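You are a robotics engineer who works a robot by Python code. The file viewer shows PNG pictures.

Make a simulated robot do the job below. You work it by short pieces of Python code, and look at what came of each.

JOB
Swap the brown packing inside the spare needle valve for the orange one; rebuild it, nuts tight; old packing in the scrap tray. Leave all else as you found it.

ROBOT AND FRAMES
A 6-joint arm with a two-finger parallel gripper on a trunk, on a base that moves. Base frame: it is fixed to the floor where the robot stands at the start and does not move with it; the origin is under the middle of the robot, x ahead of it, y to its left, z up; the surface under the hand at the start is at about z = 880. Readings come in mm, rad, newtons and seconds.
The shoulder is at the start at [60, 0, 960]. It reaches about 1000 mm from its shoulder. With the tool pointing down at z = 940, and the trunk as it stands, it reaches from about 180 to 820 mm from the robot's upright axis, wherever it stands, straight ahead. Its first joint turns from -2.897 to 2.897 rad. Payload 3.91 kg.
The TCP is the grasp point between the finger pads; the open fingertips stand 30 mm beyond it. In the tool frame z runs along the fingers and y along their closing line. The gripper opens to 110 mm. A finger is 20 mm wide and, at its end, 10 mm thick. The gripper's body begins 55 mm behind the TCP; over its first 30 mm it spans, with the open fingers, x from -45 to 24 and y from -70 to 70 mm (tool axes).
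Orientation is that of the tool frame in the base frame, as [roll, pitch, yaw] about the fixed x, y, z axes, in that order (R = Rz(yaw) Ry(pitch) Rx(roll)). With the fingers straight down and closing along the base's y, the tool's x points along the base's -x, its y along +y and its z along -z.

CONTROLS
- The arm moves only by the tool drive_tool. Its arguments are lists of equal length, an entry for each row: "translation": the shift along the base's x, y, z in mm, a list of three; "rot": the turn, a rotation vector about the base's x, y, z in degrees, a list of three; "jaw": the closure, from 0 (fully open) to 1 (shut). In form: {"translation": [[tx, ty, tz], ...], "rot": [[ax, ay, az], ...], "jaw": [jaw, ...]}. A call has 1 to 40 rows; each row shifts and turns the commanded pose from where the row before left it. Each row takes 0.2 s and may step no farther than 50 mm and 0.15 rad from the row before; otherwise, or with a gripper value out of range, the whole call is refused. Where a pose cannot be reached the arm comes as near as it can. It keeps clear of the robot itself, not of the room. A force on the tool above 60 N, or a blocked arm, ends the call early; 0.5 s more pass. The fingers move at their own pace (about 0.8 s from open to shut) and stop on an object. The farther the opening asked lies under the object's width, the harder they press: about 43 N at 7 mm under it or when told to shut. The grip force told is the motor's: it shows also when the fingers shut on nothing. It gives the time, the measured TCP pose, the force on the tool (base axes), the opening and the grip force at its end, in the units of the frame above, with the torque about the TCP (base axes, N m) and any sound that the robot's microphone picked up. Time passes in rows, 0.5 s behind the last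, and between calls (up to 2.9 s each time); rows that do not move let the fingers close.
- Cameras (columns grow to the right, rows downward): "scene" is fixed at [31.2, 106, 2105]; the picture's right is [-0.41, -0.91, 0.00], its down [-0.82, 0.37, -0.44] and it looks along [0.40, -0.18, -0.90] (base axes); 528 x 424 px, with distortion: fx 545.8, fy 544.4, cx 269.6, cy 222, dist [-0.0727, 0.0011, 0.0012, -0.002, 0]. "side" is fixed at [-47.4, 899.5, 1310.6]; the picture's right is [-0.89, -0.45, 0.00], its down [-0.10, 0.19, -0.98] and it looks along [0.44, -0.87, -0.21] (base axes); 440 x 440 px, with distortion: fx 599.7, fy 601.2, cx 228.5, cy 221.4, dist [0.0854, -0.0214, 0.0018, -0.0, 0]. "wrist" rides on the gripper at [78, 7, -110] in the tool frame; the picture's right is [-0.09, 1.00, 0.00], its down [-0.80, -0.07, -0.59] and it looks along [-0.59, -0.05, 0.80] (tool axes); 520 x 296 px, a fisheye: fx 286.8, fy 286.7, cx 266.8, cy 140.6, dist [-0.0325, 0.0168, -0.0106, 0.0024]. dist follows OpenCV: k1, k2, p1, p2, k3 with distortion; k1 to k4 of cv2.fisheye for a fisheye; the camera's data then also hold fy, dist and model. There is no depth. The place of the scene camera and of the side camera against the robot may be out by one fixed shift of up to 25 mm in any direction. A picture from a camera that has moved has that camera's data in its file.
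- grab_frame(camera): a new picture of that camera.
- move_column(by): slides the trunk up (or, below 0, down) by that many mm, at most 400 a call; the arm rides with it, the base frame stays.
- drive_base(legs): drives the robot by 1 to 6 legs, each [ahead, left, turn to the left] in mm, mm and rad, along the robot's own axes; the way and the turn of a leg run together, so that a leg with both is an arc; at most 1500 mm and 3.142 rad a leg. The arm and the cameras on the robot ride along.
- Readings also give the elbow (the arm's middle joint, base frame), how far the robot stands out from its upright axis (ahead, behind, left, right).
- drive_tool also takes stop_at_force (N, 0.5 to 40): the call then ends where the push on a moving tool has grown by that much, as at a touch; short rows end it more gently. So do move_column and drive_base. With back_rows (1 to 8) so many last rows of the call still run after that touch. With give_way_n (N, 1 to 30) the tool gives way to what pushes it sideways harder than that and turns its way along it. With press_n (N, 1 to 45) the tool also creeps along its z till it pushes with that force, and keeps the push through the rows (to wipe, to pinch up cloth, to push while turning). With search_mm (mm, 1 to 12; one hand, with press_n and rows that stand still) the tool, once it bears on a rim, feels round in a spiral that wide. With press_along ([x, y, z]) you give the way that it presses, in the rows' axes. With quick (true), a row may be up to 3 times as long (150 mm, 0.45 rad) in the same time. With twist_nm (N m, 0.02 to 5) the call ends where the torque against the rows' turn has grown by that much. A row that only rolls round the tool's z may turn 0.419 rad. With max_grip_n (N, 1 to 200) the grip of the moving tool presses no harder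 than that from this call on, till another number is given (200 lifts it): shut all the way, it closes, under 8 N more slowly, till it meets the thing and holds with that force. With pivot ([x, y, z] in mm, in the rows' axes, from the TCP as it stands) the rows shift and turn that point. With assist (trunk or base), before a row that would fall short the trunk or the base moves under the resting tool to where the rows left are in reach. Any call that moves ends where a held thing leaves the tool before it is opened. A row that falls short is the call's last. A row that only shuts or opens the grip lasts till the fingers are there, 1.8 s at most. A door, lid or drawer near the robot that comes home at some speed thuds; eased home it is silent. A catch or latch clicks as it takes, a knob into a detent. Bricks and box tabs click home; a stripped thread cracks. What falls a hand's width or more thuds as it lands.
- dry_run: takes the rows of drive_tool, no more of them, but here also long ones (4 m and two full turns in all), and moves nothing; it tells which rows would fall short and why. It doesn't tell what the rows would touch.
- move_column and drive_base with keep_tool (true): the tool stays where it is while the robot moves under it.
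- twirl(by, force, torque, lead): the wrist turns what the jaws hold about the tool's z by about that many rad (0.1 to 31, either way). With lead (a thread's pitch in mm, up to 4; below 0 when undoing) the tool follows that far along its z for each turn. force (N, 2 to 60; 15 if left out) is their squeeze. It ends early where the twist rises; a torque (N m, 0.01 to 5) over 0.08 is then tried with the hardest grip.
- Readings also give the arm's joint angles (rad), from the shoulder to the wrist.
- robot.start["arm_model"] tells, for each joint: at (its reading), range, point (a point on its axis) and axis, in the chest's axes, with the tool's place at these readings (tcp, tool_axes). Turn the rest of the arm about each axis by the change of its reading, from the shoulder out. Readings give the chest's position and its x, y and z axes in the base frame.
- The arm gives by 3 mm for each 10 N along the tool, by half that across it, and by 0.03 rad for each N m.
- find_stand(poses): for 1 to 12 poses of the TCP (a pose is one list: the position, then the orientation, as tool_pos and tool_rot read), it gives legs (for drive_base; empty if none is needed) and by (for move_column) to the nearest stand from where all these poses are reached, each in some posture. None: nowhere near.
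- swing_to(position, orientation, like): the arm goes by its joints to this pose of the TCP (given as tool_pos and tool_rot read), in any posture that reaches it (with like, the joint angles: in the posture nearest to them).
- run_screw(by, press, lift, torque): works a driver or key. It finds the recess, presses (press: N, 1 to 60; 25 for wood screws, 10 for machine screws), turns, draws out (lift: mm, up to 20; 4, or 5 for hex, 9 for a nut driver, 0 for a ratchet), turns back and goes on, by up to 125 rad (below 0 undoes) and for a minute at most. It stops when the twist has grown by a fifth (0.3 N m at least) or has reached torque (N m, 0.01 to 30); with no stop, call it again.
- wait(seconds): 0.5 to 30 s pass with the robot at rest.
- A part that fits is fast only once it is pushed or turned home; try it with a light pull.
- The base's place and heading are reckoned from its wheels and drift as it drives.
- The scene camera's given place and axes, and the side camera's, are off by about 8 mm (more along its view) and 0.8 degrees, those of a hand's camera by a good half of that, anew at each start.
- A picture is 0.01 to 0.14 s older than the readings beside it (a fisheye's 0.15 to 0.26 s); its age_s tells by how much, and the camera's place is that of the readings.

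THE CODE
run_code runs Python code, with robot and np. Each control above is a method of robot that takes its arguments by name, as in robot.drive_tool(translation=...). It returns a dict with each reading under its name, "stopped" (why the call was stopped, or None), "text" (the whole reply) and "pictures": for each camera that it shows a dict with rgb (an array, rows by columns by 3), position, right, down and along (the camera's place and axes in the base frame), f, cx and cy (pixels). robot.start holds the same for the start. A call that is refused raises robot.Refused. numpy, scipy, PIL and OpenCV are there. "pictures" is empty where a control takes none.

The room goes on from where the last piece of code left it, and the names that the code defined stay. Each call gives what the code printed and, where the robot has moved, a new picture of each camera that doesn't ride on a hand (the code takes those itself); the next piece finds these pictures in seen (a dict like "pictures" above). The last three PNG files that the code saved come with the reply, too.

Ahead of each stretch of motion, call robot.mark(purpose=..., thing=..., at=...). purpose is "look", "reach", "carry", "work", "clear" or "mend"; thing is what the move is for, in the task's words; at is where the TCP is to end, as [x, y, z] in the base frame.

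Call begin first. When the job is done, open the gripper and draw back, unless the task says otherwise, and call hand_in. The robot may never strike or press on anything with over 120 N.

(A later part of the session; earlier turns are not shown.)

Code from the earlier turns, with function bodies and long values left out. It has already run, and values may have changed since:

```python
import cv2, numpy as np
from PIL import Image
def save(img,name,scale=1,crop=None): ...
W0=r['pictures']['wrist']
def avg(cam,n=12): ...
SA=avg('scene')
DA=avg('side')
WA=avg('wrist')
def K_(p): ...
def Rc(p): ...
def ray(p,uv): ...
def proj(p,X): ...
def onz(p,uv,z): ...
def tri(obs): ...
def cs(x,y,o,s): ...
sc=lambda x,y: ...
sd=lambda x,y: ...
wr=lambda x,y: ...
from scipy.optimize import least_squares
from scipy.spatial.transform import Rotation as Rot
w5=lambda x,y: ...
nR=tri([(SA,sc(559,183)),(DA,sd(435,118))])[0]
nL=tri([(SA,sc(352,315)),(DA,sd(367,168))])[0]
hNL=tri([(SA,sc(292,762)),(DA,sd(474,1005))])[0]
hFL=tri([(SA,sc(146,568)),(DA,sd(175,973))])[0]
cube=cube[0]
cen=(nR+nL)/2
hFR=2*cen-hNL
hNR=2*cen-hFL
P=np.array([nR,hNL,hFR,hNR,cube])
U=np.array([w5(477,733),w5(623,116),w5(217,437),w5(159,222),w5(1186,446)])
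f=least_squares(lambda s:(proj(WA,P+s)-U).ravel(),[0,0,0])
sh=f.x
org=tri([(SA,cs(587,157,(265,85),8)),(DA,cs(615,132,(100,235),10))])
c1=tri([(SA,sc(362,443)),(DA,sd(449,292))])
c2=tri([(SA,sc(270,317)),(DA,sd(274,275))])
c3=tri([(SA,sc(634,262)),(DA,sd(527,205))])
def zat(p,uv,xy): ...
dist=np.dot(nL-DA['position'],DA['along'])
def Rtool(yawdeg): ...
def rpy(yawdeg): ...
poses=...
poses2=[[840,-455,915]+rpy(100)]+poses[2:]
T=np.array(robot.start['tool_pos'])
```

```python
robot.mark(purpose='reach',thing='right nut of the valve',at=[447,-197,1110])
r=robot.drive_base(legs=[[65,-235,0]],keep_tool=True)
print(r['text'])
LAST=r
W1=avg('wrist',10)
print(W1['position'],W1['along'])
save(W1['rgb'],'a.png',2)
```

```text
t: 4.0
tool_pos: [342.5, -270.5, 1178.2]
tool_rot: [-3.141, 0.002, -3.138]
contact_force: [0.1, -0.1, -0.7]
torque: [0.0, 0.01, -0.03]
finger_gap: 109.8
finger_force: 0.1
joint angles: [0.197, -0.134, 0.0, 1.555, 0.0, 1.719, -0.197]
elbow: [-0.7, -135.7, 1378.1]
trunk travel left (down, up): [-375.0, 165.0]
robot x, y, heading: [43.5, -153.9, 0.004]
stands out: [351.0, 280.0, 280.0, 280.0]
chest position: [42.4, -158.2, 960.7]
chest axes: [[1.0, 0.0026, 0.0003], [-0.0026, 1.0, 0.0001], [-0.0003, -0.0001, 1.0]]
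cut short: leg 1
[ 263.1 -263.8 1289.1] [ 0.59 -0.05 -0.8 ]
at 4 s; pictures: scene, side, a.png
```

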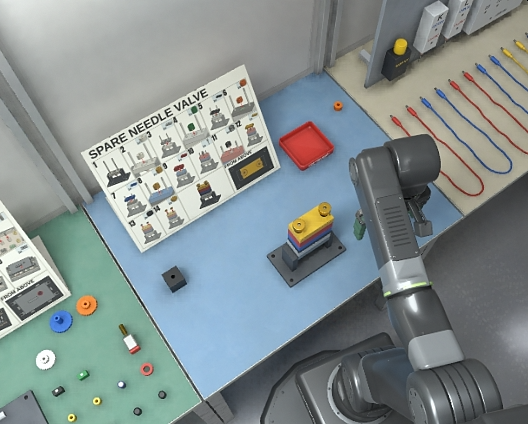

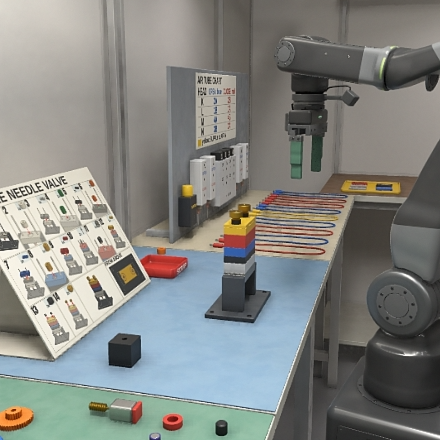

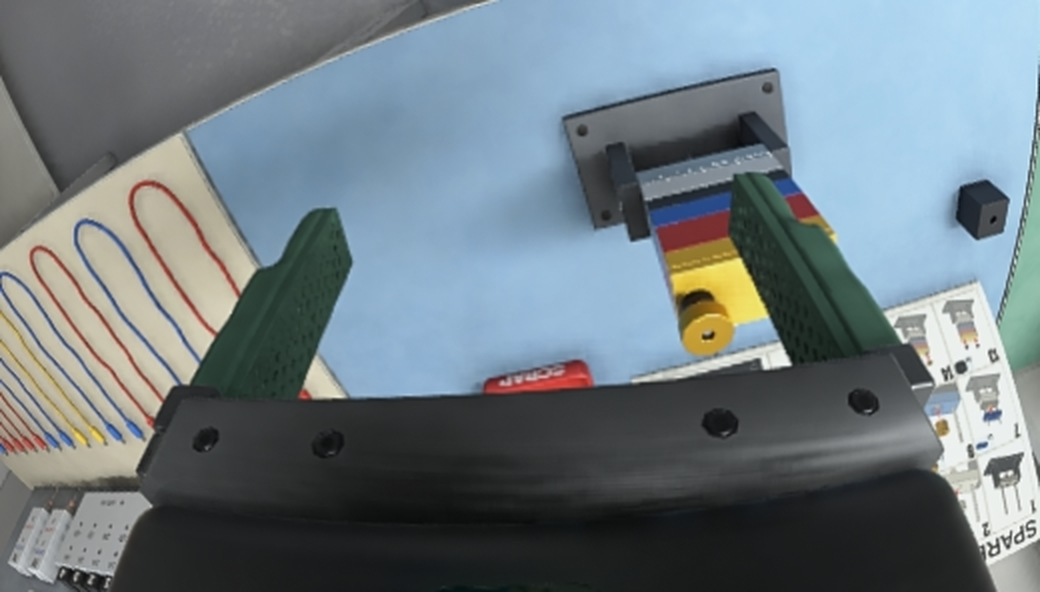

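```python
SA2=avg('scene',6)
def cur(r=None):
    r=r or LAST
    return np.array(r['tool_pos'],float),Rot.from_euler('xyz',r['tool_rot'])
def dry(pts):
    p,R=cur(); tr=[];ro=[]
    for q,y in pts:
        q=np.array(q,float);R2=Rtool(y); tr.append(list(q-p)); ro.append(list((R2*R.inv()).as_rotvec(degrees=True))); p,R=q,R2
    return robot.dry_run(translation=tr,rot=ro,jaw=[0]*len(tr))['text']
for tgt in ([811,-441,912],[820,-446,912],[830,-450,912],[850,-460,912]):
    print(tgt,dry([([447,-197,1200],100),([tgt[0],tgt[1],1050],100),(tgt,100)]))
print(dry([([447,-197,1200],100),([440,-164,1200],100),([440,-164,1035],100),([440,-164,1260],100),([320,30,1200],100),([320,30,912],100),([503,152,1150],100)]))
```

```text
[811, -441, 912] would fall short: row 2, 3 (row 2: joint 3 at its end (1 is at the shoulder); short by 36.0 mm and 0.0 rad; another posture of the arm reaches the last pose; with assist the robot looks for a place from which the rows are in reach)
[820, -446, 912] would fall short: row 2, 3 (row 2: joint 3 at its end (1 is at the shoulder); short by 49.0 mm and 0.0 rad; another posture of the arm reaches the last pose; with assist the robot looks for a place from which the rows are in reach)
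[830, -450, 912] would fall short: row 2, 3 (row 2: joint 3 at its end (1 is at the shoulder); short by 62.0 mm and 0.0 rad; the last pose is in reach with the trunk moved by 50.0 mm; with assist the robot looks for a place from which the rows are in reach)
[850, -460, 912] would fall short: row 2, 3 (row 2: joint 3, 5 at its end (1 is at the shoulder); short by 91.0 mm and 0.0 rad; no clear posture reaches the last pose from here; it does with the base 100.0 mm ahead and 0.0 to the left; it does with the tool turned by [0.087, -0.524, 0.0] rad about the base axes; with assist the robot looks for a place from which the rows are in reach)
every row is in reach
at 4 s; pictures: scene, side
```

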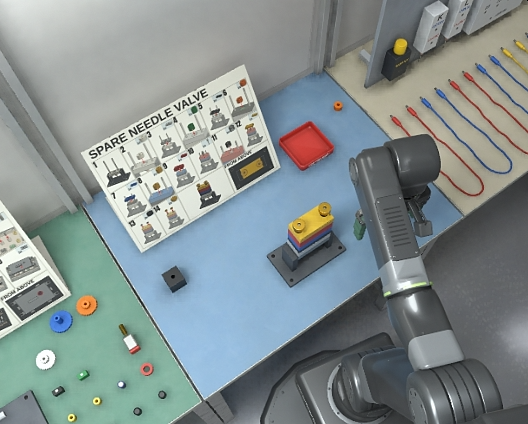

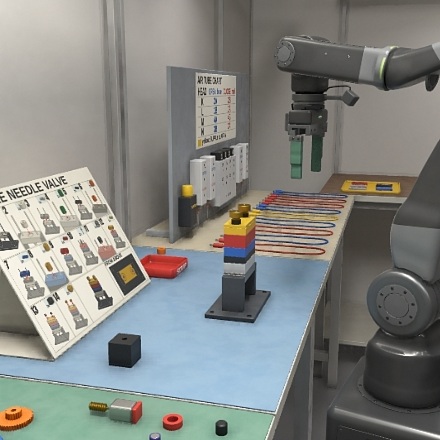

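```python
robot.mark(purpose='reach',thing='right nut of the valve',at=[447,-197,1110])
r=robot.drive_base(legs=[[35,-105,0]])
print(r['text'])
LAST=r
W2=avg('wrist',10)
print(W2['position'],W2['along'])
save(W2['rgb'],'a.png',2)
for tgt in ([811,-441,912],[830,-450,912]):
    print(tgt,dry([([447,-197,1200],100),([tgt[0],tgt[1],1000],100),(tgt,100)]))
print(dry([([447,-197,1200],100),([440,-164,1200],100),([440,-164,1035],100),([440,-164,1260],100),([320,30,1200],100),([320,30,912],100),([503,152,1150],100)]))
```

```text
t: 5.5
tool_pos: [376.8, -374.7, 1177.3]
tool_rot: [3.141, 0.001, -3.136]
contact_force: [-0.9, 0.5, 0.5]
torque: [0.01, 0.0, 0.02]
finger_gap: 109.8
finger_force: 0.0
joint angles: [0.197, -0.134, 0.0, 1.555, 0.0, 1.719, -0.197]
elbow: [35.3, -242.1, 1379.2]
trunk travel left (down, up): [-375.0, 165.0]
robot x, y, heading: [78.8, -262.9, 0.01]
stands out: [351.0, 280.0, 280.0, 280.0]
chest position: [77.5, -262.3, 960.0]
chest axes: [[1.0, 0.0059, 0.0002], [-0.0059, 1.0, 0.0003], [-0.0002, -0.0003, 1.0]]
[ 298.9 -367.9 1289.1] [ 0.59 -0.05 -0.8 ]
[811, -441, 912] every row is in reach
[830, -450, 912] every row is in reach
every row is in reach
at 6 s; pictures: scene, side, a.png
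```

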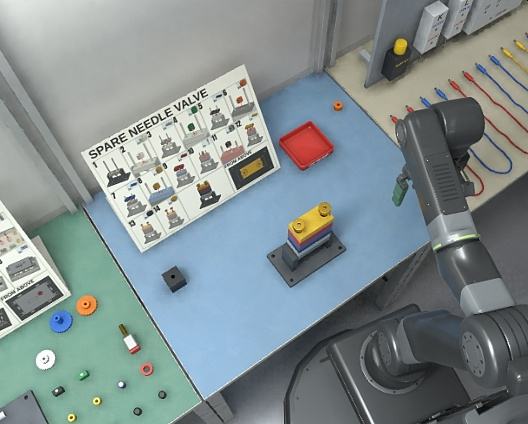

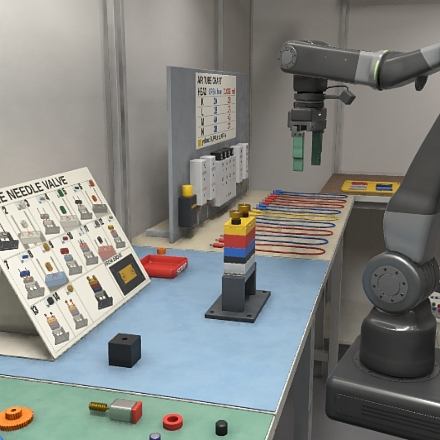

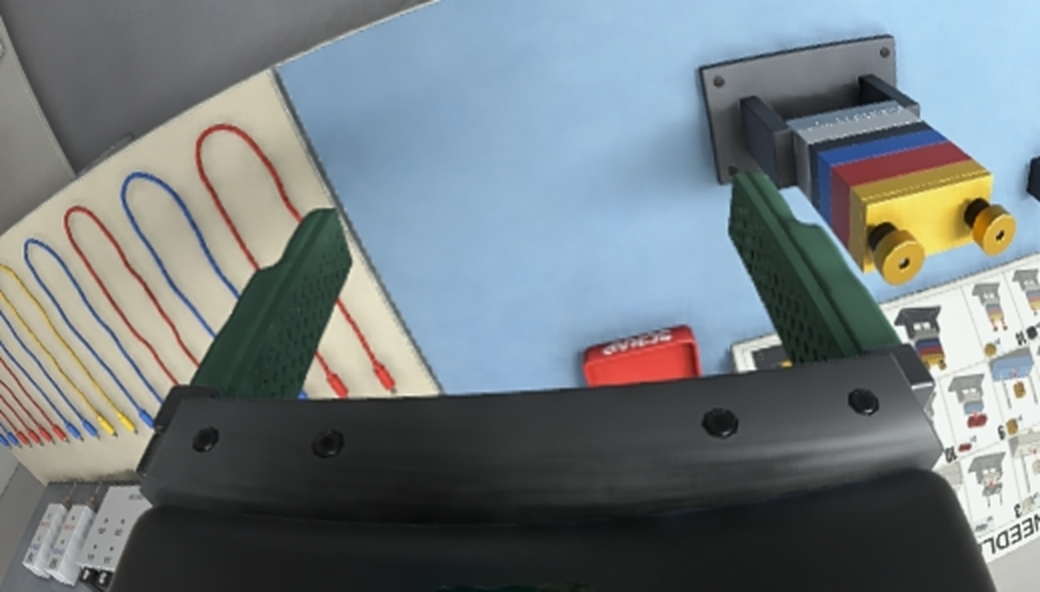

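```python
CMD={'p':np.array([376.8,-374.7,1177.6]),'R':Rtool(np.degrees(0.006)),'gap':110.}
LOG=[]
def yaw_of(R): 
    x=R.as_matrix()[:,0]; return np.degrees(np.arctan2(-x[1],-x[0]))
def show(r):
    p,R=cur(r); z=R.as_matrix()[:,2]
    print(f"t={r['t']} p={p} yaw={yaw_of(R):.1f} tilt={np.degrees(z[:2])} d={p-CMD['p']} F={r['contact_force']} T={r['torque']} gap={r['finger_gap']} ff={r['finger_force']} j7={r['joint angles'][-1]} trunk={r['trunk travel left (down, up)']} stop={r['stopped']}")
    known=('t:','tool_pos','tool_rot','contact_force','torque','finger_gap','finger_force','joint angles','elbow','trunk travel','robot x','stands out','chest')
    for l in r['text'].split('\n'):
        if not l.startswith(known): print('   >>',l)
def plan(wps,vmax=42,acc=14,blend=35,wmax=7.5,vend=None):
    # wps: list of (pos,yaw or None,gap or None); smooth path with rounded corners
    y0=yaw_of(CMD['R']); Q=[np.r_[CMD['p'],y0,CMD['gap']]]
    for p,y,g in wps:
        y=Q[-1][3] if y is None else y; g=Q[-1][4] if g is None else g
        Q.append(np.r_[np.array(p,float),y,g])
    Q=np.array(Q); W=np.array([1,1,1,vmax/wmax,0.0])
    ln=lambda a:np.linalg.norm(a*W)
    pts=[Q[0]]
    for i in range(1,len(Q)-1):
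        a,b=Q[i-1]-Q[i],Q[i+1]-Q[i]; bl=blend[i-1] if hasattr(blend,'__len__') else blend
        la,lb=max(ln(a),1e-6),max(ln(b),1e-6); A=Q[i]+a*min(bl/la,.5 if i>1 else .9); B=Q[i]+b*min(bl/lb,.5 if i<len(Q)-2 else .9)
        for t in np.linspace(0,1,12): pts.append((1-t)**2*A+2*t*(1-t)*Q[i]+t*t*B)
    pts.append(Q[-1]); pts=np.array(pts)
    s=np.r_[0,np.cumsum([max(ln(d),1e-6) for d in np.diff(pts,axis=0)])]; L=s[-1]
    for n in range(1,200):
        k=np.arange(n); v=np.minimum(vmax,np.minimum(acc*(k+0.7),(vend or acc*0.5)+acc*(n-1-k)))
        if v.sum()>=L: break
    ss=np.cumsum(v)*L/v.sum()
    return np.array([[np.interp(x,s,pts[:,j]) for j in range(5)] for x in ss])
def send(rows,hold=0,**kw):
    global LAST
    p=CMD['p'].copy(); y=yaw_of(CMD['R']); tr=[];ro=[];jw=[]
    for q in rows:
        tr.append([float(a) for a in q[:3]-p]); dy=(q[3]-y+180)%360-180; ro.append([0,0,float(dy)]); jw.append(float(np.clip(1-q[4]/110,0,1))); p=q[:3].copy(); y=q[3]
    for i in range(hold): tr.append([0,0,0]);ro.append([0,0,0]);jw.append(jw[-1])
    r=robot.drive_tool(translation=tr,rot=ro,jaw=jw,**kw); LAST=r
    CMD['p']=p; CMD['R']=Rtool(y); CMD['gap']=rows[-1][4]
    show(r); LOG.append((p.copy(),y,r))
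    if r['stopped']: CMD['p']=cur(r)[0]; CMD['R']=Rtool(yaw_of(cur(r)[1]))
    return r
def go(wps,hold=0,vmax=42,acc=14,blend=35,vend=None,**kw):
    rows=plan(wps,vmax=vmax,acc=acc,blend=blend,vend=vend); print('rows',len(rows))
    return send(rows,hold=hold,**kw)
def grip(gap,**kw):
    return send([np.r_[CMD['p'],yaw_of(CMD['R']),gap]],**kw)
VIEWS={}
def look(name,n=10):
    w=avg('wrist',n); w['cmd']=(CMD['p'].copy(),yaw_of(CMD['R'])); w['meas']=cur(); w['gap']=LAST['finger_gap']; w['j']=LAST['joint angles']; VIEWS[name]=w; return w
print(tri([(W1,wr(708,335)),(W2,wr(902,260))]))
robot.mark(purpose='reach',thing='right nut of the valve',at=[446,-197,1110])
go([([440,-212,1175],10,60),([446,-197,1145],10.8,48)],blend=30)
w=look('hovR'); save(w['rgb'],'a.png',3,(100,0,440,230))
```

```text
(array([ 449.35, -195.52, 1088.29]), [array([-0.3, -0.9]), array([0.3, 0.9])])
rows 8
t=7.8 p=[ 446.1 -197.8 1145.1] yaw=10.6 tilt=[-0.05 -0.04] d=[ 0.1 -0.8  0.1] F=[-0.5, -0.3, -1.0] T=[-0.01, -0.05, -0.02] gap=52.9 ff=0.0 j7=0.229 trunk=[-375.0, 165.0] stop=None
   >> joints allow a turn about the tool's z of: [2.793, -3.142]
at 8 s; pictures: scene, side, a.png
```

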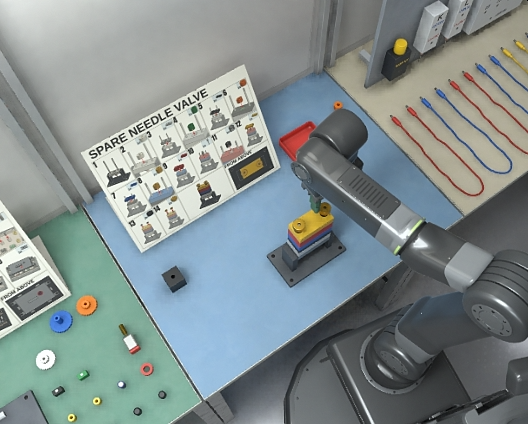

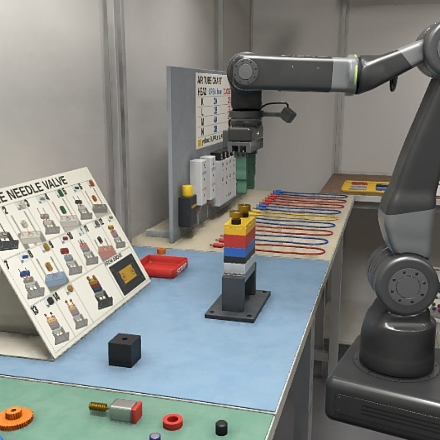

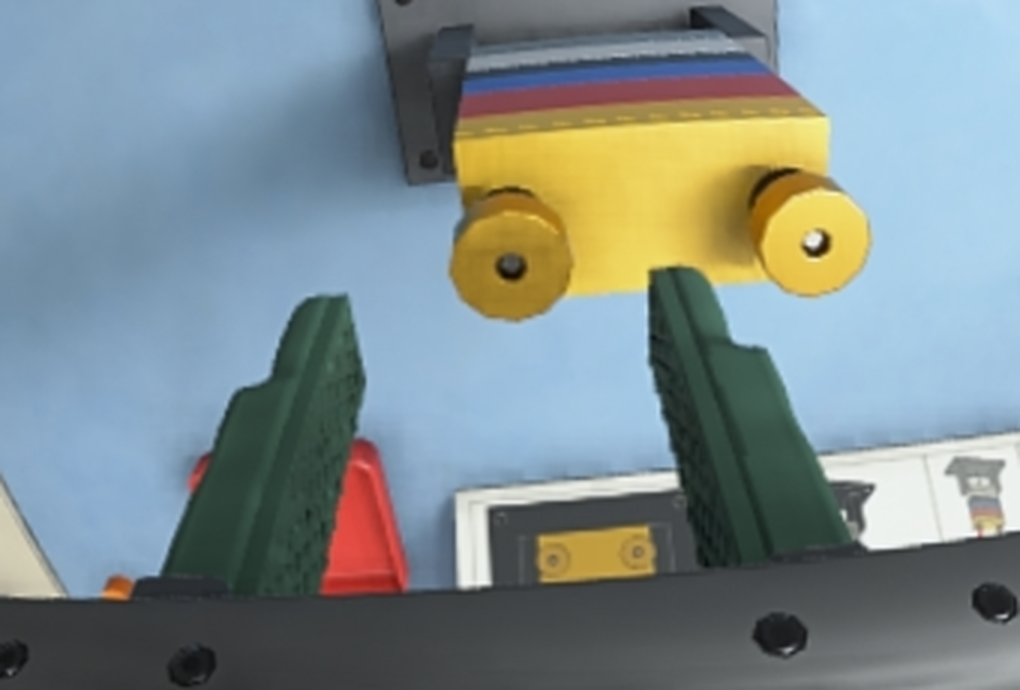

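```python
w=look('hovR',16)
for v,T in ((W0,robot.start),):
    p,R=cur(T); print(R.inv().apply(v['position']-p)); print(Rc(v)@R.as_matrix())
p,R=cur(); np.set_printoptions(precision=4); print(R.inv().apply(w['position']-p)); print(Rc(w)@R.as_matrix()); np.set_printoptions(precision=2)
def grid(img,name,crop,s,step=10,marks=None,gamma=1.0):
    x0,y0,x1,y1=crop
    a=img[y0:y1,x0:x1].astype(np.float32)
    if gamma!=1: a=255*(np.clip(a,0,255)/255)**gamma
    a=np.clip(cv2.resize(a,None,fx=s,fy=s,interpolation=cv2.INTER_CUBIC),0,255).astype(np.uint8).copy()
    for x in range((x0//step+1)*step,x1,step):
        X=int((x-x0+.5)*s); cv2.line(a,(X,0),(X,8),(255,0,255),1); cv2.putText(a,str(x),(X-12,20),0,.4,(255,0,255),1)
    for y in range((y0//step+1)*step,y1,step):
        Y=int((y-y0+.5)*s); cv2.line(a,(0,Y),(8,Y),(255,0,255),1); cv2.putText(a,str(y),(10,Y+4),0,.4,(255,0,255),1)
    for m in (marks or []):
        pts,col=m
        for u,v in np.array(pts).reshape(-1,2):
            if abs(u)<5000 and abs(v)<5000: cv2.circle(a,(int(round((u-x0+.5)*s-.5)),int(round((v-y0+.5)*s-.5))),1,col,-1)
    if name: Image.fromarray(a).save(name)
    return a
grid(w['f32'],'a.png',(190,25,400,145),7)
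grid(W2['f32'],'b.png',(340,10,520,150),7)
grid(WA['f32'],'c.png',(270,20,420,190),7)
```

```text
[  78.16    7.36 -111.96]
[[-0.09  1.   -0.  ]
 [-0.8  -0.07 -0.59]
 [-0.59 -0.05  0.81]]
[  76.8934    7.1481 -113.3274]
[[-0.0872  0.9961  0.0015]
 [-0.8019 -0.0693 -0.5934]
 [-0.5909 -0.0528  0.8049]]
at 8 s; pictures: a.png, b.png, c.png
```

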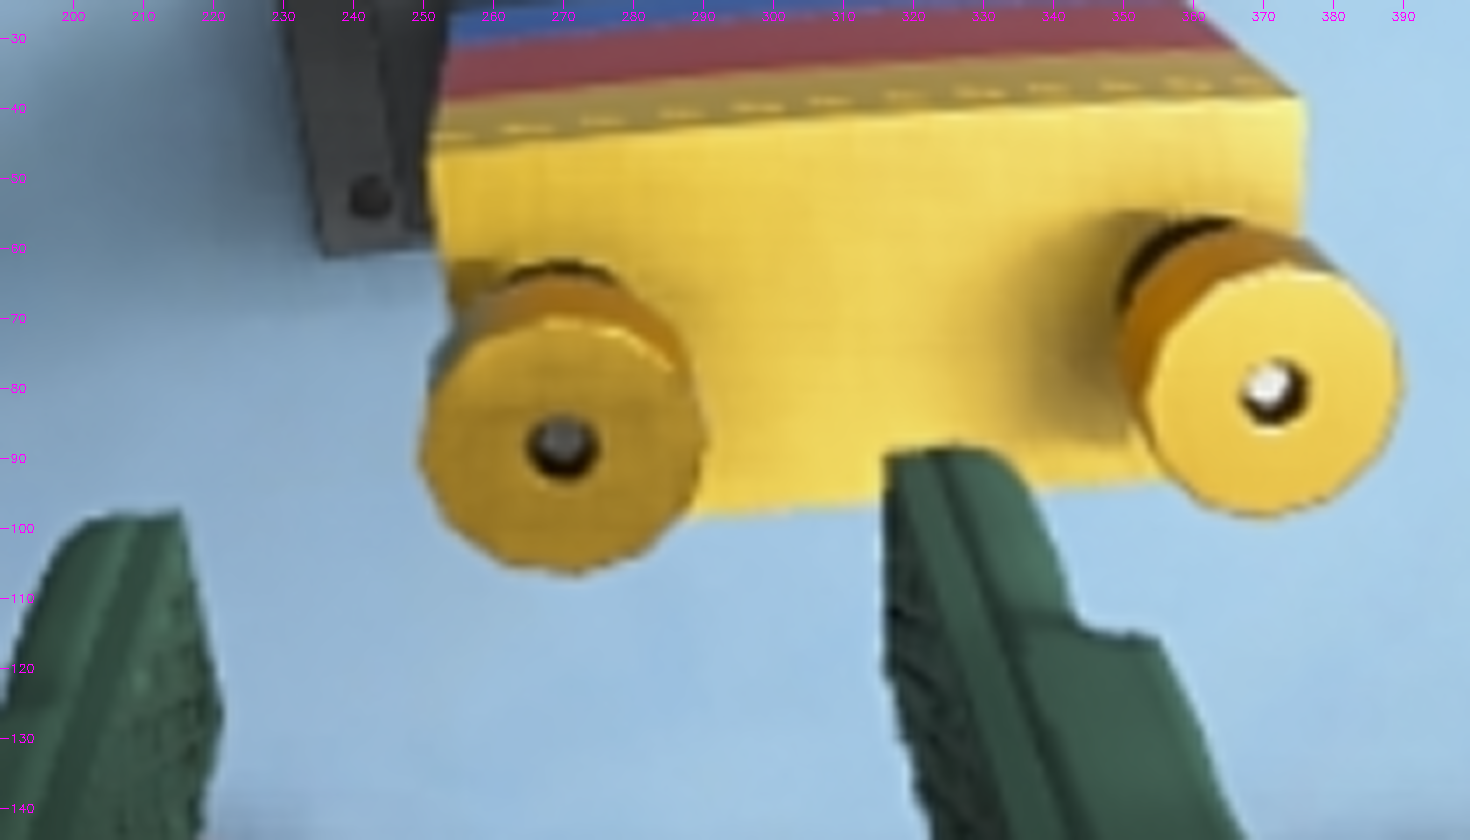

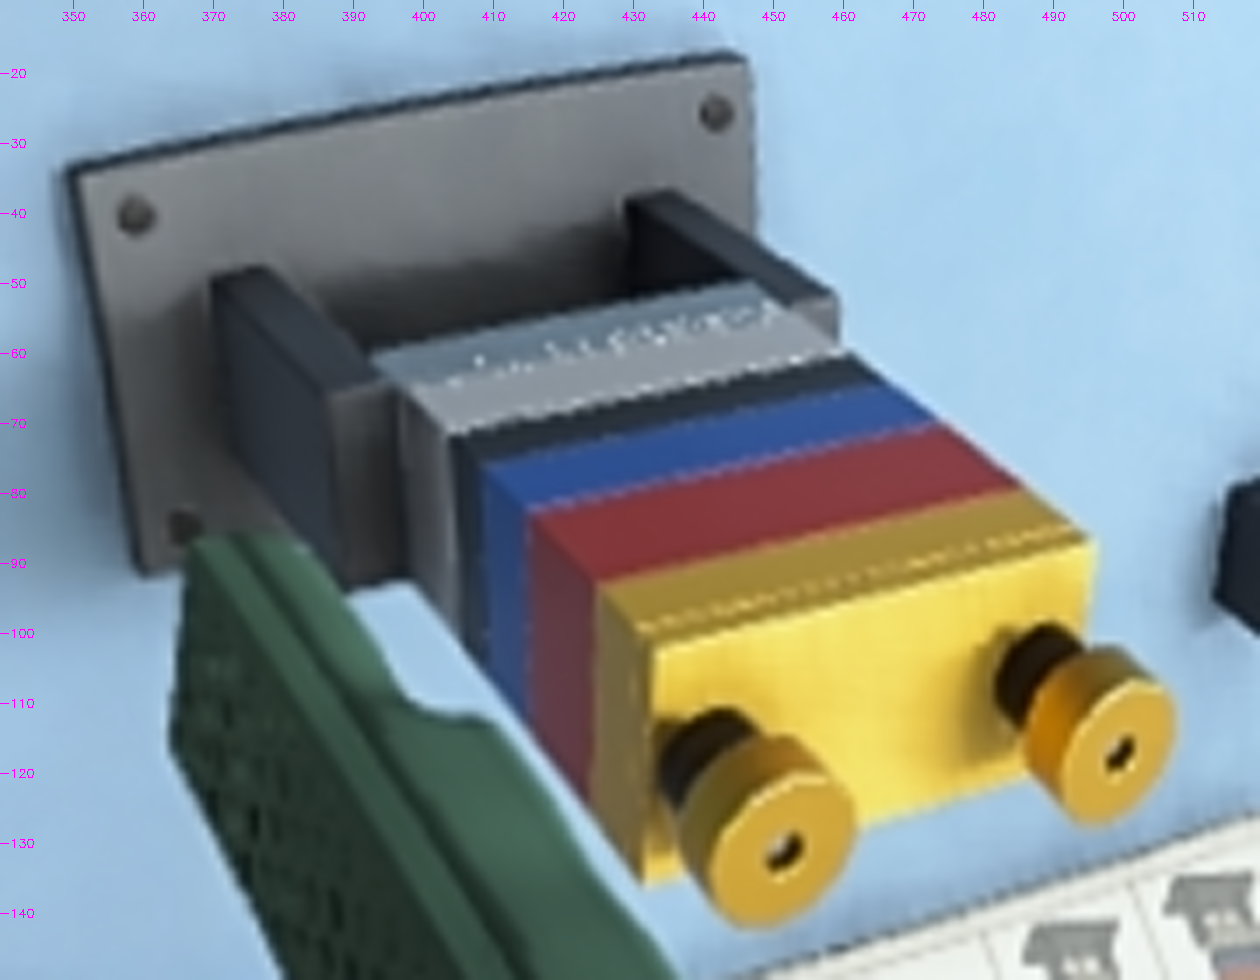

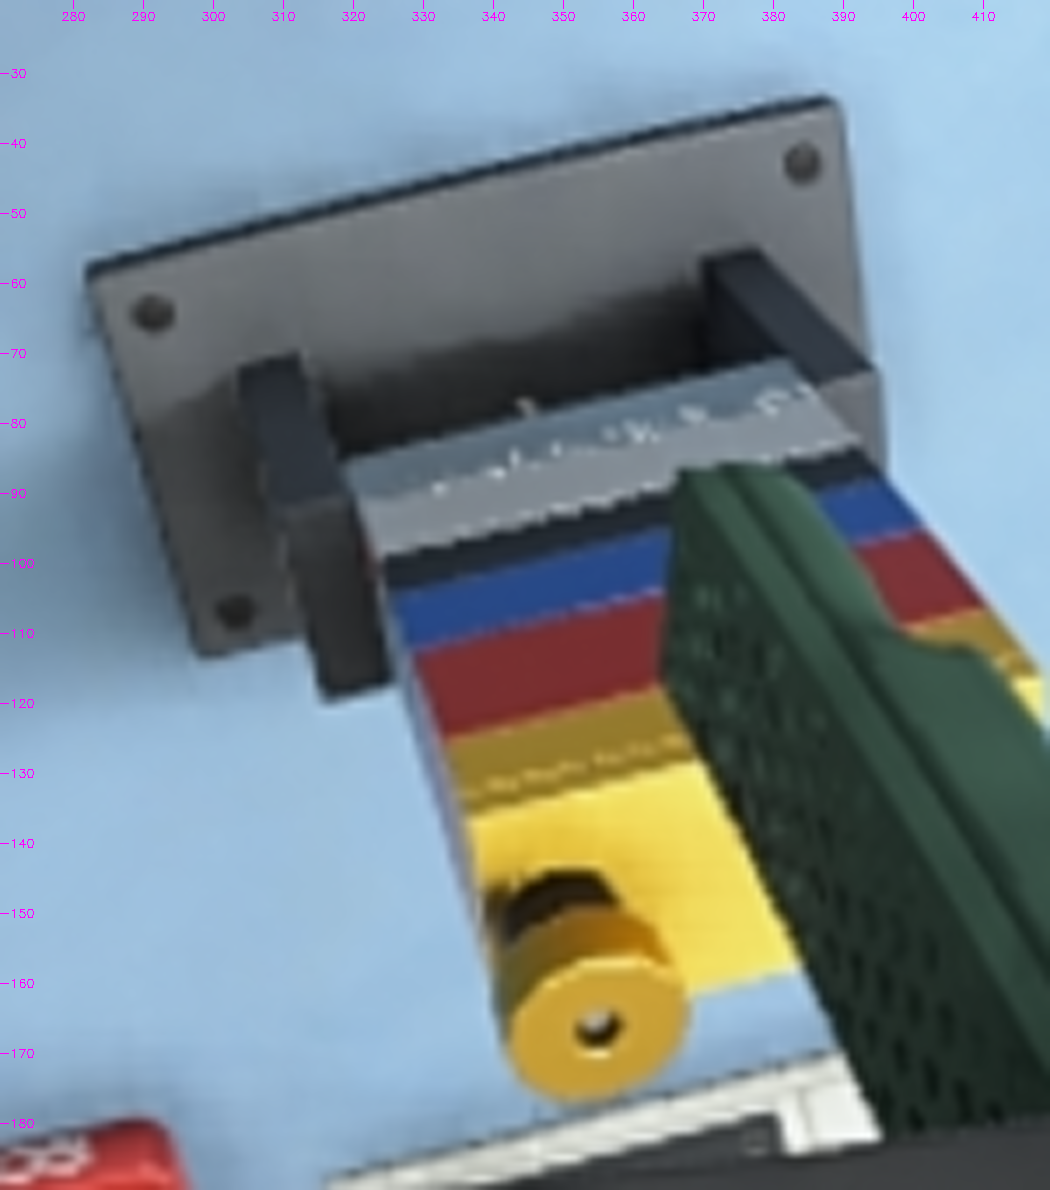

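```python
D1=avg('side',6); S1=avg('scene',6)
r=robot.grab_frame(camera='wrist'); print(r['pictures']['wrist']['position'],w['position'],r['taken'])
grid(D1['f32'],'a.png',(215,140,275,255),11,step=5)
grid(SA2['f32'],'b.png',(260,195,372,295),10,step=5)
grid(DA['f32'],'c.png',(195,225,280,330),11,step=5)
```

```text
[ 369.3 -204.8 1258.5] [ 369.3 -204.8 1258.5]
at 8 s; pictures: a.png, b.png, c.png
```

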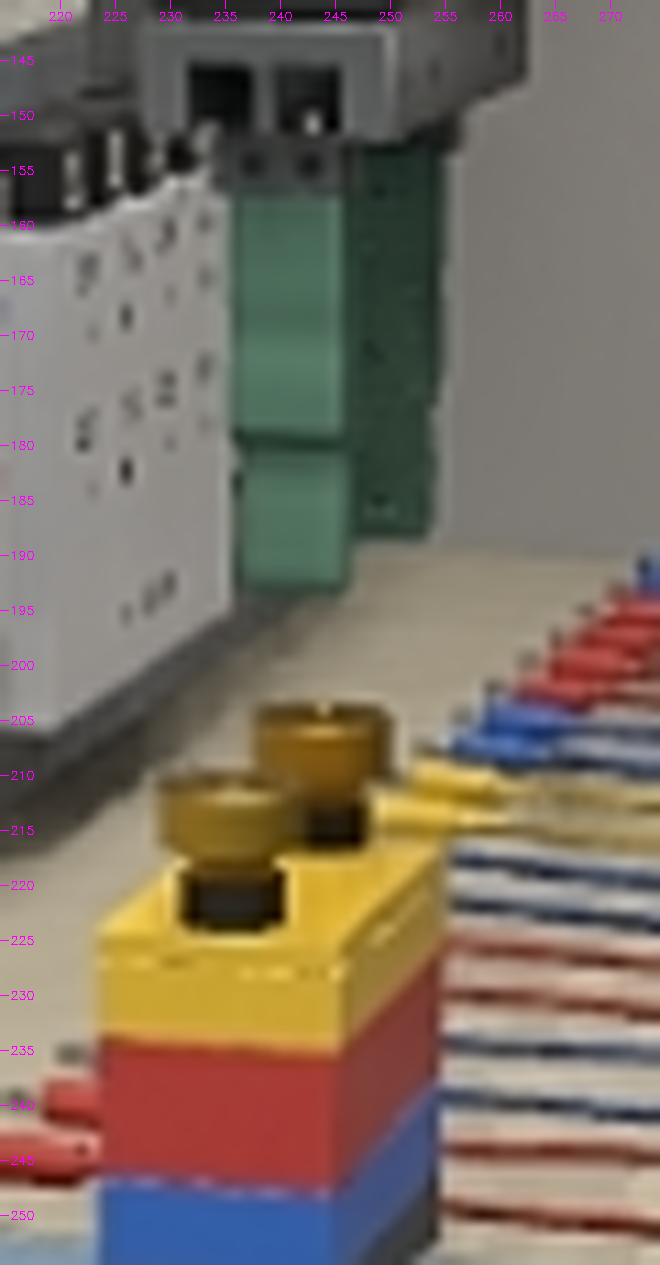

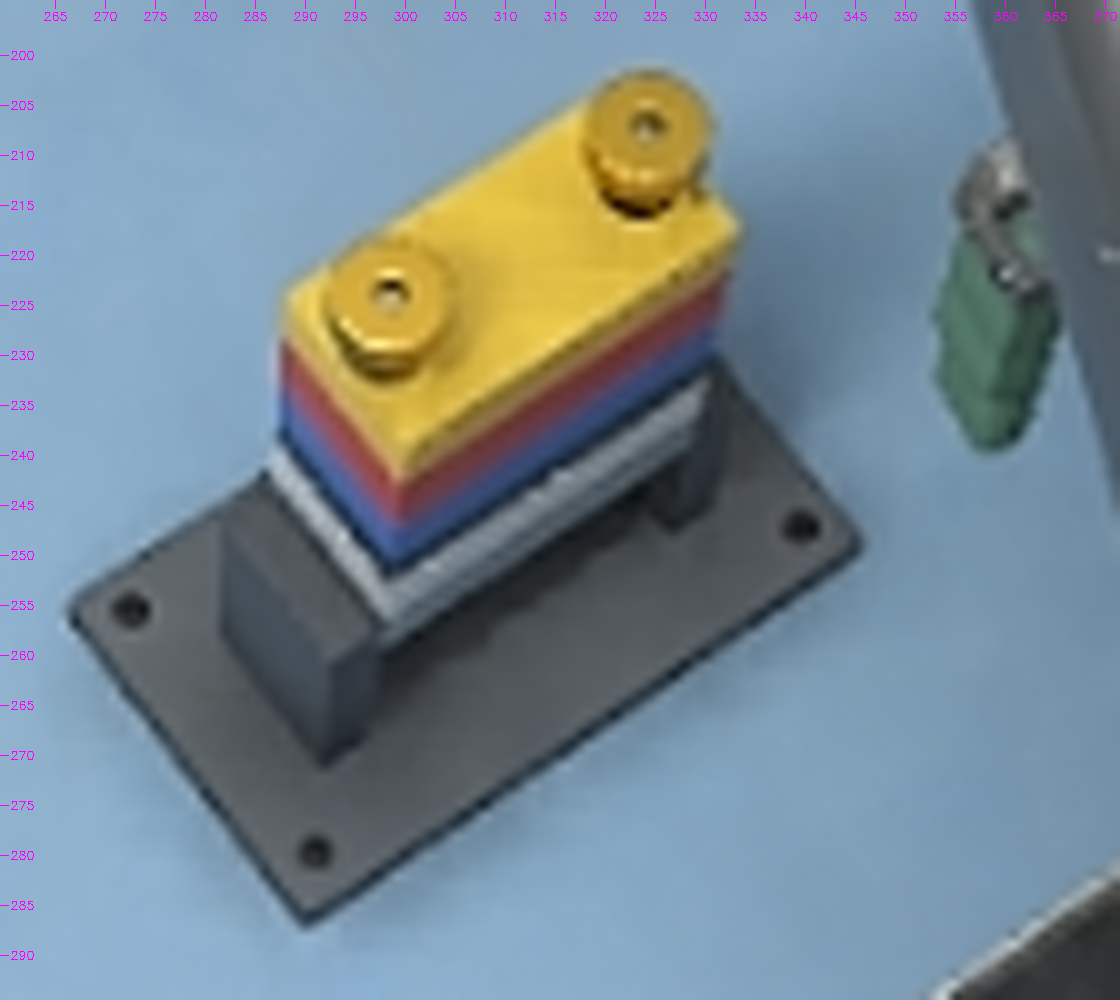

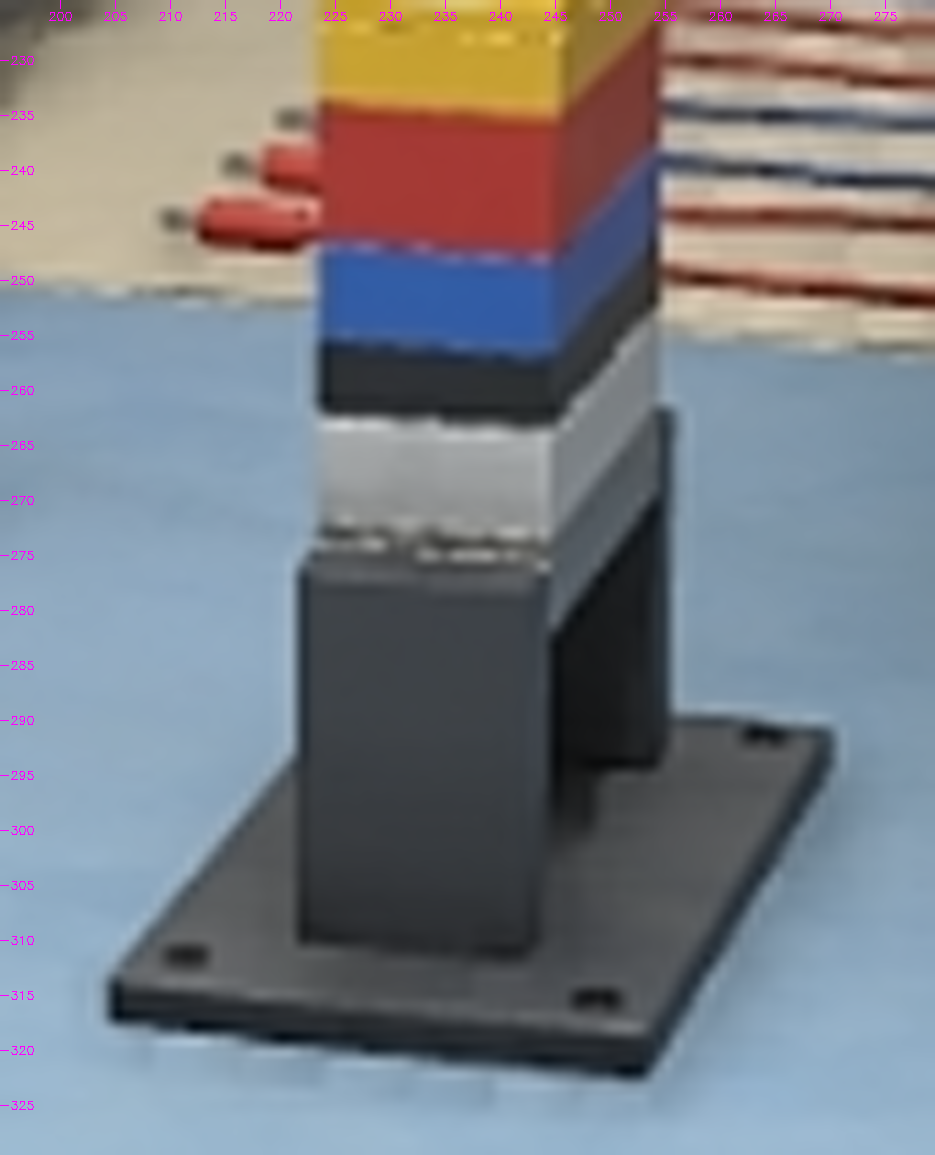

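```python
RW0=np.array([[-0.0880,0.9961,0.0],[-0.8015,-0.0708,-0.5938],[-0.5915,-0.0523,0.8046]]); U_,_,V_=np.linalg.svd(RW0); RW0=U_@V_
def wcam(tp,tR,e):
    q={k:W0[k] for k in ('f','fy','cx','cy','dist','model')}
    M=RW0@Rot.from_rotvec(e[3:6]).as_matrix().T@tR.as_matrix().T
    q['position']=tp+tR.apply(np.array([78,7,-110.])+e[:3]); q['right'],q['down'],q['along']=M; return q
def fcam(p,e):
    q={k:p[k] for k in ('f','fy','cx','cy','dist','model')}
    M=Rc(p); U_,_,V_=np.linalg.svd(M); M=U_@V_@Rot.from_rotvec(e[3:6]).as_matrix().T
    q['position']=p['position']+e[:3]; q['right'],q['down'],q['along']=M; return q
PAR={'C':[441,-164,10.8],'dim':[34,22,45.5,38,70],'z':[1090,1063,1044,1018,1000,986,888],'ew':[0]*6,'es':[-25,20,13,0,0,0],'ed':[-25,20,13,0,0,0],'cube':[503,152,916],'org':[811,-441,895],'fw':[10.]}
TP={'W0':(np.array([342.6,-272.2,1178.]),Rtool(0),(2.5,.005)),'W2':(np.array([376.8,-374.7,1177.6]),Rtool(.34),(.7,.002)),'hovR':(np.array([446,-197.3,1145.]),Rtool(10.7),(.7,.002))}
GAP={'W0':109.8,'W2':109.8,'hovR':48.}
OBS=[]
def ob(view,o,s,d,sig=0.4):
    for k,xy in d.items(): OBS.append((view,k,cs(xy[0],xy[1],o,s),sig))
ob('hovR',(190,25),7,{'nR':(563,447),'nL':(1275,393),'c1NR':(428,153),'c1NL':(1303,98),'hFR':(370,198),'c2NR':(440,102),'c2NL':(1237,50),'f+-':(181,510),'f--':(224,718),'f++':(884,455)})
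ob('W2',(340,10),7,{'nR':(785,851),'nL':(1120,752),'c1NR':(655,648),'c1NL':(1097,540),'c1FR':(642,886),'hNR':(136,215),'hNL':(716,113),'hFR':(184,526),'c2NR':(599,584),'c2NL':(1022,488),'c3NR':(530,511),'c3NL':(940,423),'c4NR':(482,463),'c4NL':(882,382),'c5NR':(450,434),'c5NL':(851,353),'f++':(192,540),'f-+':(168,745)})
ob('W0',(270,20),7,{'nR':(598,1028),'c1NR':(470,818),'hNR':(152,313),'hNL':(803,162),'hFR':(234,612),'c2NR':(446,740),'c3NR':(413,654),'c4NR':(393,595),'c5NR':(382,557)})
ob('W0',(80,90),8,{'f+-':(705,110),'f--':(770,325)}); ob('W0',(260,20),5,{'cube':(1186,446)})
ob('S',(260,195),10,{'nR':(648,126),'nL':(391,294),'hFL':(131,610),'hNL':(316,852),'hNR':(801,526),'c1NL':(405,453),'c1NR':(742,224),'c1FL':(286,297)},0.3)
ob('S',(150,250),4,{'cube':(92,106)},.3); ob('S',(265,85),8,{'org':(587,157)},.3)
ob('D',(215,140),11,{'nR':(322,713),'nL':(229,782),'c1NL':(345,948),'c1FL':(98,928),'c2NL':(342,1054),'c2FL':(98,1037),'c2NR':(443,945),'c3NL':(340,1192),'c3FL':(98,1176)},0.3)
ob('D',(195,225),11,{'hFL':(186,955),'hNL':(596,998),'hNR':(765,735),'c4NL':(556,357),'c4FL':(318,341),'c5NL':(555,429),'c5FL':(318,414)},0.3)
ob('D',(100,235),10,{'cube':(246,1038),'org':(615,132)},.3)
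OBS+= [('D','T:hovR:0,31,30',np.array([240.8,193.2]),.4),('D','T:hovR:9,-24,30',np.array([253.4,188.6]),.4),('D','T:W0:0,62,30',cs(206,789,(270,80),8),.5),('D','T:W0:0,-55,30',cs(364,729,(270,80),8),.5)]
def vpt(P,u,v,z):
    a=np.radians(P['C'][2]); return np.array([P['C'][0]+u*np.cos(a)-v*np.sin(a),P['C'][1]+u*np.sin(a)+v*np.cos(a),z])
def tpose(P,v):
    e=P['t_'+v]; return TP[v][0]+e[:3],Rot.from_rotvec(e[3:])*TP[v][1]
def point(P,k,view):
    if k in P: return P[k]
    if k[0]=='T': _,v,c=k.split(':'); tp,tR=tpose(P,v); return tp+tR.apply([float(a) for a in c.split(',')])
    if k[0]=='f': tp,tR=tpose(P,view); return tp+tR.apply([P['fw'][0]*(1 if k[1]=='+' else -1),GAP[view]/2*(1 if k[2]=='+' else -1),30])
    sv=1 if k[-1]=='L' else -1; d=P['dim']
    if k[0]=='n': return vpt(P,0,sv*d[0],P['z'][0])
    if k[0]=='s': return vpt(P,0,sv*d[0],P['zs'][0])
    su=1 if k[-2]=='F' else -1
    if k[0]=='h': return vpt(P,su*d[3],sv*d[4],P['z'][6])
    return vpt(P,su*d[1],sv*d[2],P['z'][int(k[1])])
def camof(P,v):
    if v=='S': return fcam(SA,P['es'])
    if v=='D': return fcam(DA,P['ed'])
    return wcam(*tpose(P,v),P['ew'])
EXTRA=[]
def BA(verbose=True):
    global PAR
    for v in TP: PAR.setdefault('t_'+v,[0.]*6)
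    keys=list(PAR); n=np.cumsum([0]+[len(PAR[k]) for k in keys])
    un=lambda x:{k:x[n[i]:n[i+1]] for i,k in enumerate(keys)}
    def res(x):
        P=un(x); cams={v:camof(P,v) for v in set(o[0] for o in OBS)}
        r=[(proj(cams[v],point(P,k,v))[0]-uv)/s for v,k,uv,s in OBS]
        r+=[P['ew'][:3]/3,P['ew'][3:]/.006,P['es'][3:]/.01,P['ed'][3:]/.01,(P['es'][:3]-P['ed'][:3])/10,(P['es'][:3]+P['ed'][:3])/50,(P['fw']-9.5)/.7]
        for v in TP: r+=[P['t_'+v][:3]/TP[v][2][0],P['t_'+v][3:]/TP[v][2][1]]
        for f in EXTRA: r.append(np.atleast_1d(f(P)))
        return np.concatenate(r)
    f=least_squares(res,np.concatenate([np.array(PAR[k],float) for k in keys]),loss='soft_l1',f_scale=1.5,x_scale='jac'); PAR=un(f.x)
    sd_=un(np.sqrt(np.diag(np.linalg.pinv(f.jac.T@f.jac))))
    if verbose:
        for k in keys:
            a=np.array(PAR[k]).copy(); b=sd_[k].copy()
            if len(a)==6 and k!='z': a[3:]=np.degrees(a[3:]); b[3:]=np.degrees(b[3:])
            print(k,a,'+-',b)
        for i,(v,k,uv,s) in enumerate(OBS):
            e=f.fun[2*i:2*i+2]*s
            if np.abs(e).max()>2*s: print('  big',v,k,e)
BA()
tp,tR=tpose(PAR,'hovR'); print('nutR rel',point(PAR,'nR',0)-tp, point(PAR,'nR',0), point(PAR,'nL',0))
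```

```text
C [ 441.47 -163.53   11.81] +- [0.74 1.03 0.17]
dim [33.64 21.66 44.03 37.64 72.34] +- [0.23 0.18 0.23 0.27 0.4 ]
z [1085.34 1060.4  1040.86 1015.69  997.18  984.2   890.16] +- [0.95 1.01 1.08 1.2  1.29 1.36 1.82]
ew [-0.75 -0.46  5.31 -0.17  0.03  0.12] +- [0.39 0.5  0.39 0.14 0.13 0.13]
es [-15.71   4.4   -1.22   0.45   0.39   0.7 ] +- [4.4  4.77 5.19 0.17 0.17 0.22]
ed [-14.34  -3.53   7.14  -0.04   0.39   0.06] +- [5.28 6.92 4.47 0.18 0.16 0.22]
cube [497.66 151.54 919.26] +- [1.61 2.37 2.02]
org [ 801.87 -427.7   895.14] +- [3.5  3.1  3.11]
fw [9.35] +- [0.13]
t_W0 [ 0.47  0.83 -1.46 -0.01 -0.05 -0.03] +- [0.89 0.98 0.86 0.15 0.16 0.18]
t_W2 [-0.08  0.97  0.05  0.07 -0.04  0.05] +- [0.59 0.9  0.6  0.11 0.1  0.1 ]
t_hovR [ 0.06 -1.15  0.06 -0.11  0.04 -0.04] +- [0.58 0.94 0.6  0.13 0.1  0.11]
  big hovR f+- [ 5.13 -0.28]
  big hovR f-- [ 4.71 -0.95]
  big hovR f++ [-4.99  0.17]
  big D T:hovR:0,31,30 [ 0.8  -0.51]
  big D T:hovR:9,-24,30 [-0.84 -0.05]
nutR rel [  2.3    2.   -59.71] [ 448.36 -196.45 1085.34] [ 434.58 -130.6  1085.34]
at 8 s; pictures: none, as the robot has not moved
```

```python
GAP['hovR']=52.9
OBS=[(v,k.replace('0,31,30','0,33.5,30').replace('9,-24,30','9,-26.5,30'),uv,s) for v,k,uv,s in OBS]
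BA()
tp,tR=tpose(PAR,'hovR'); print('nutR rel',point(PAR,'nR',0)-tp, point(PAR,'nR',0), point(PAR,'nL',0))
def circ(c,r,n=40): 
    a=np.linspace(0,2*np.pi,n,endpoint=False); return np.array(c)+np.c_[r*np.cos(a),r*np.sin(a),0*a]
c=camof(PAR,'hovR')
grid(VIEWS['hovR']['f32'],'a.png',(190,25,400,145),7,marks=[(proj(c,circ(point(PAR,k,0),rr)),(255,0,0)) for k in('nR','nL') for rr in (13,3.2)])
```

```text
C [ 441.44 -163.44   11.84] +- [0.72 0.98 0.17]
dim [33.66 21.67 44.06 37.67 72.39] +- [0.22 0.17 0.22 0.27 0.39]
z [1085.35 1060.38 1040.83 1015.64  997.12  984.13  890.03] +- [0.91 0.97 1.03 1.16 1.24 1.3  1.75]
ew [-0.7  -0.5   5.18 -0.16  0.03  0.09] +- [0.38 0.47 0.36 0.13 0.13 0.13]
es [-16.2    4.57  -0.51   0.45   0.39   0.72] +- [4.38 4.72 5.06 0.17 0.17 0.22]
ed [-15.14  -2.82   7.09  -0.05   0.39   0.08] +- [5.23 6.67 4.44 0.18 0.16 0.21]
cube [497.52 151.89 919.12] +- [1.58 2.27 1.93]
org [ 802.15 -427.62  895.1 ] +- [3.43 3.08 3.06]
fw [9.36] +- [0.12]
t_W0 [ 0.4   0.82 -1.42 -0.01 -0.05 -0.04] +- [0.89 0.96 0.86 0.15 0.16 0.18]
t_W2 [-0.06  0.91  0.06  0.08 -0.04  0.04] +- [0.58 0.87 0.6  0.11 0.1  0.1 ]
t_hovR [ 0.04 -1.08  0.04 -0.1   0.04 -0.04] +- [0.58 0.9  0.6  0.12 0.1  0.11]
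nutR rel [  2.31   2.   -59.7 ] [ 448.34 -196.38 1085.35] [ 434.53 -130.49 1085.35]
at 8 s; pictures: a.png
```

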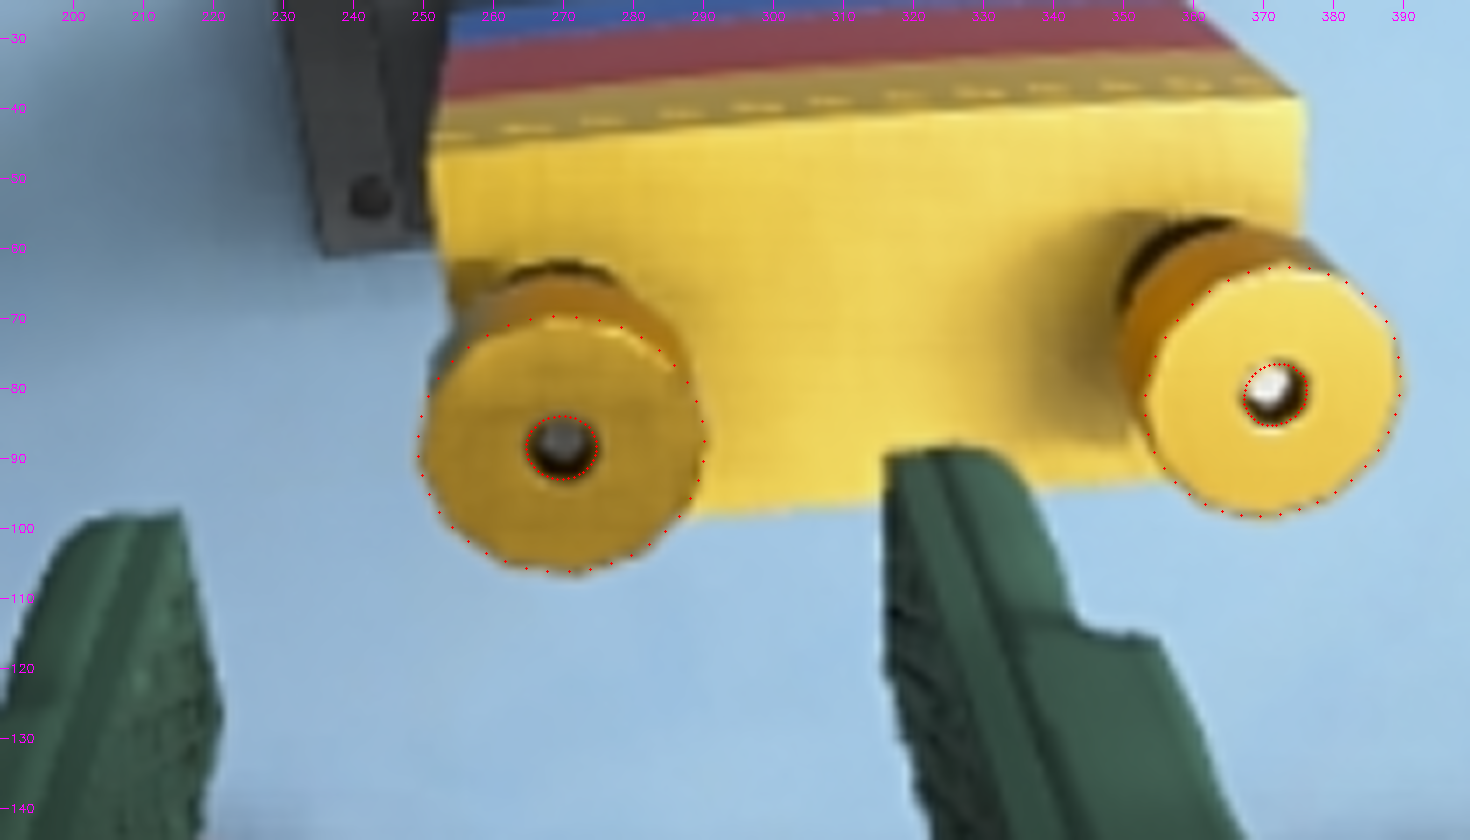

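```python
_plan=plan
def plan(wps,**kw):
    rows=_plan(wps,**kw)
    # jaw: step orders only (small changes go by way of a wider opening)
    g=[CMD['gap']]+[w[2] for w in wps if w[2] is not None]
    lv=np.array(sorted(set(g)))
    if len(lv)>1:
        prev=CMD['gap']; seq=[x for x in g[1:]]; k=0; tgt=prev
        for i in range(len(rows)):
            if k<len(seq) and abs(rows[i,4]-tgt)>1e-6:
                while k<len(seq) and abs(seq[k]-tgt)<1e-6: k+=1
                if k<len(seq):
                    lo,hi=sorted((prev,tgt))
                    if k==0 or not(lo-1e-6<=rows[i,4]<=hi+1e-6) or abs(prev-tgt)<1e-6: prev,tgt=tgt,seq[k]; k+=1
            rows[i,4]=tgt
        rows[-1,4]=g[-1]
    return rows
NR=CMD['p']+np.array([2.3,2.0,-41.5]); print(NR)
robot.mark(purpose='reach',thing='right nut of the valve',at=list(NR))
go([(NR+[0,0,25],None,38),(NR,None,38)],blend=12,acc=8)
w=look('atR')
c=wcam(CMD['p'],CMD['R'],PAR['ew'])
grid(w['f32'],'a.png',(190,70,420,200),6,marks=[(proj(c,circ(CMD['p']+[0,0,-18.2],rr)),(255,0,0)) for rr in (13,3.2)])
grid(avg('side',4)['f32'],'b.png',(215,160,275,255),10,step=5)
```

```text
[ 448.3 -195.  1103.5]
rows 5
t=9.1 p=[ 449.9 -195.3 1103.8] yaw=10.6 tilt=[-0.11 -0.05] d=[ 1.6 -0.3  0.3] F=[-0.2, -0.2, -0.8] T=[-0.03, 0.0, -0.04] gap=38.0 ff=0.0 j7=0.234 trunk=[-375.0, 165.0] stop=None
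   >> joints allow a turn about the tool's z of: [2.793, -3.142]
at 9 s; pictures: scene, side, a.png, b.png
```

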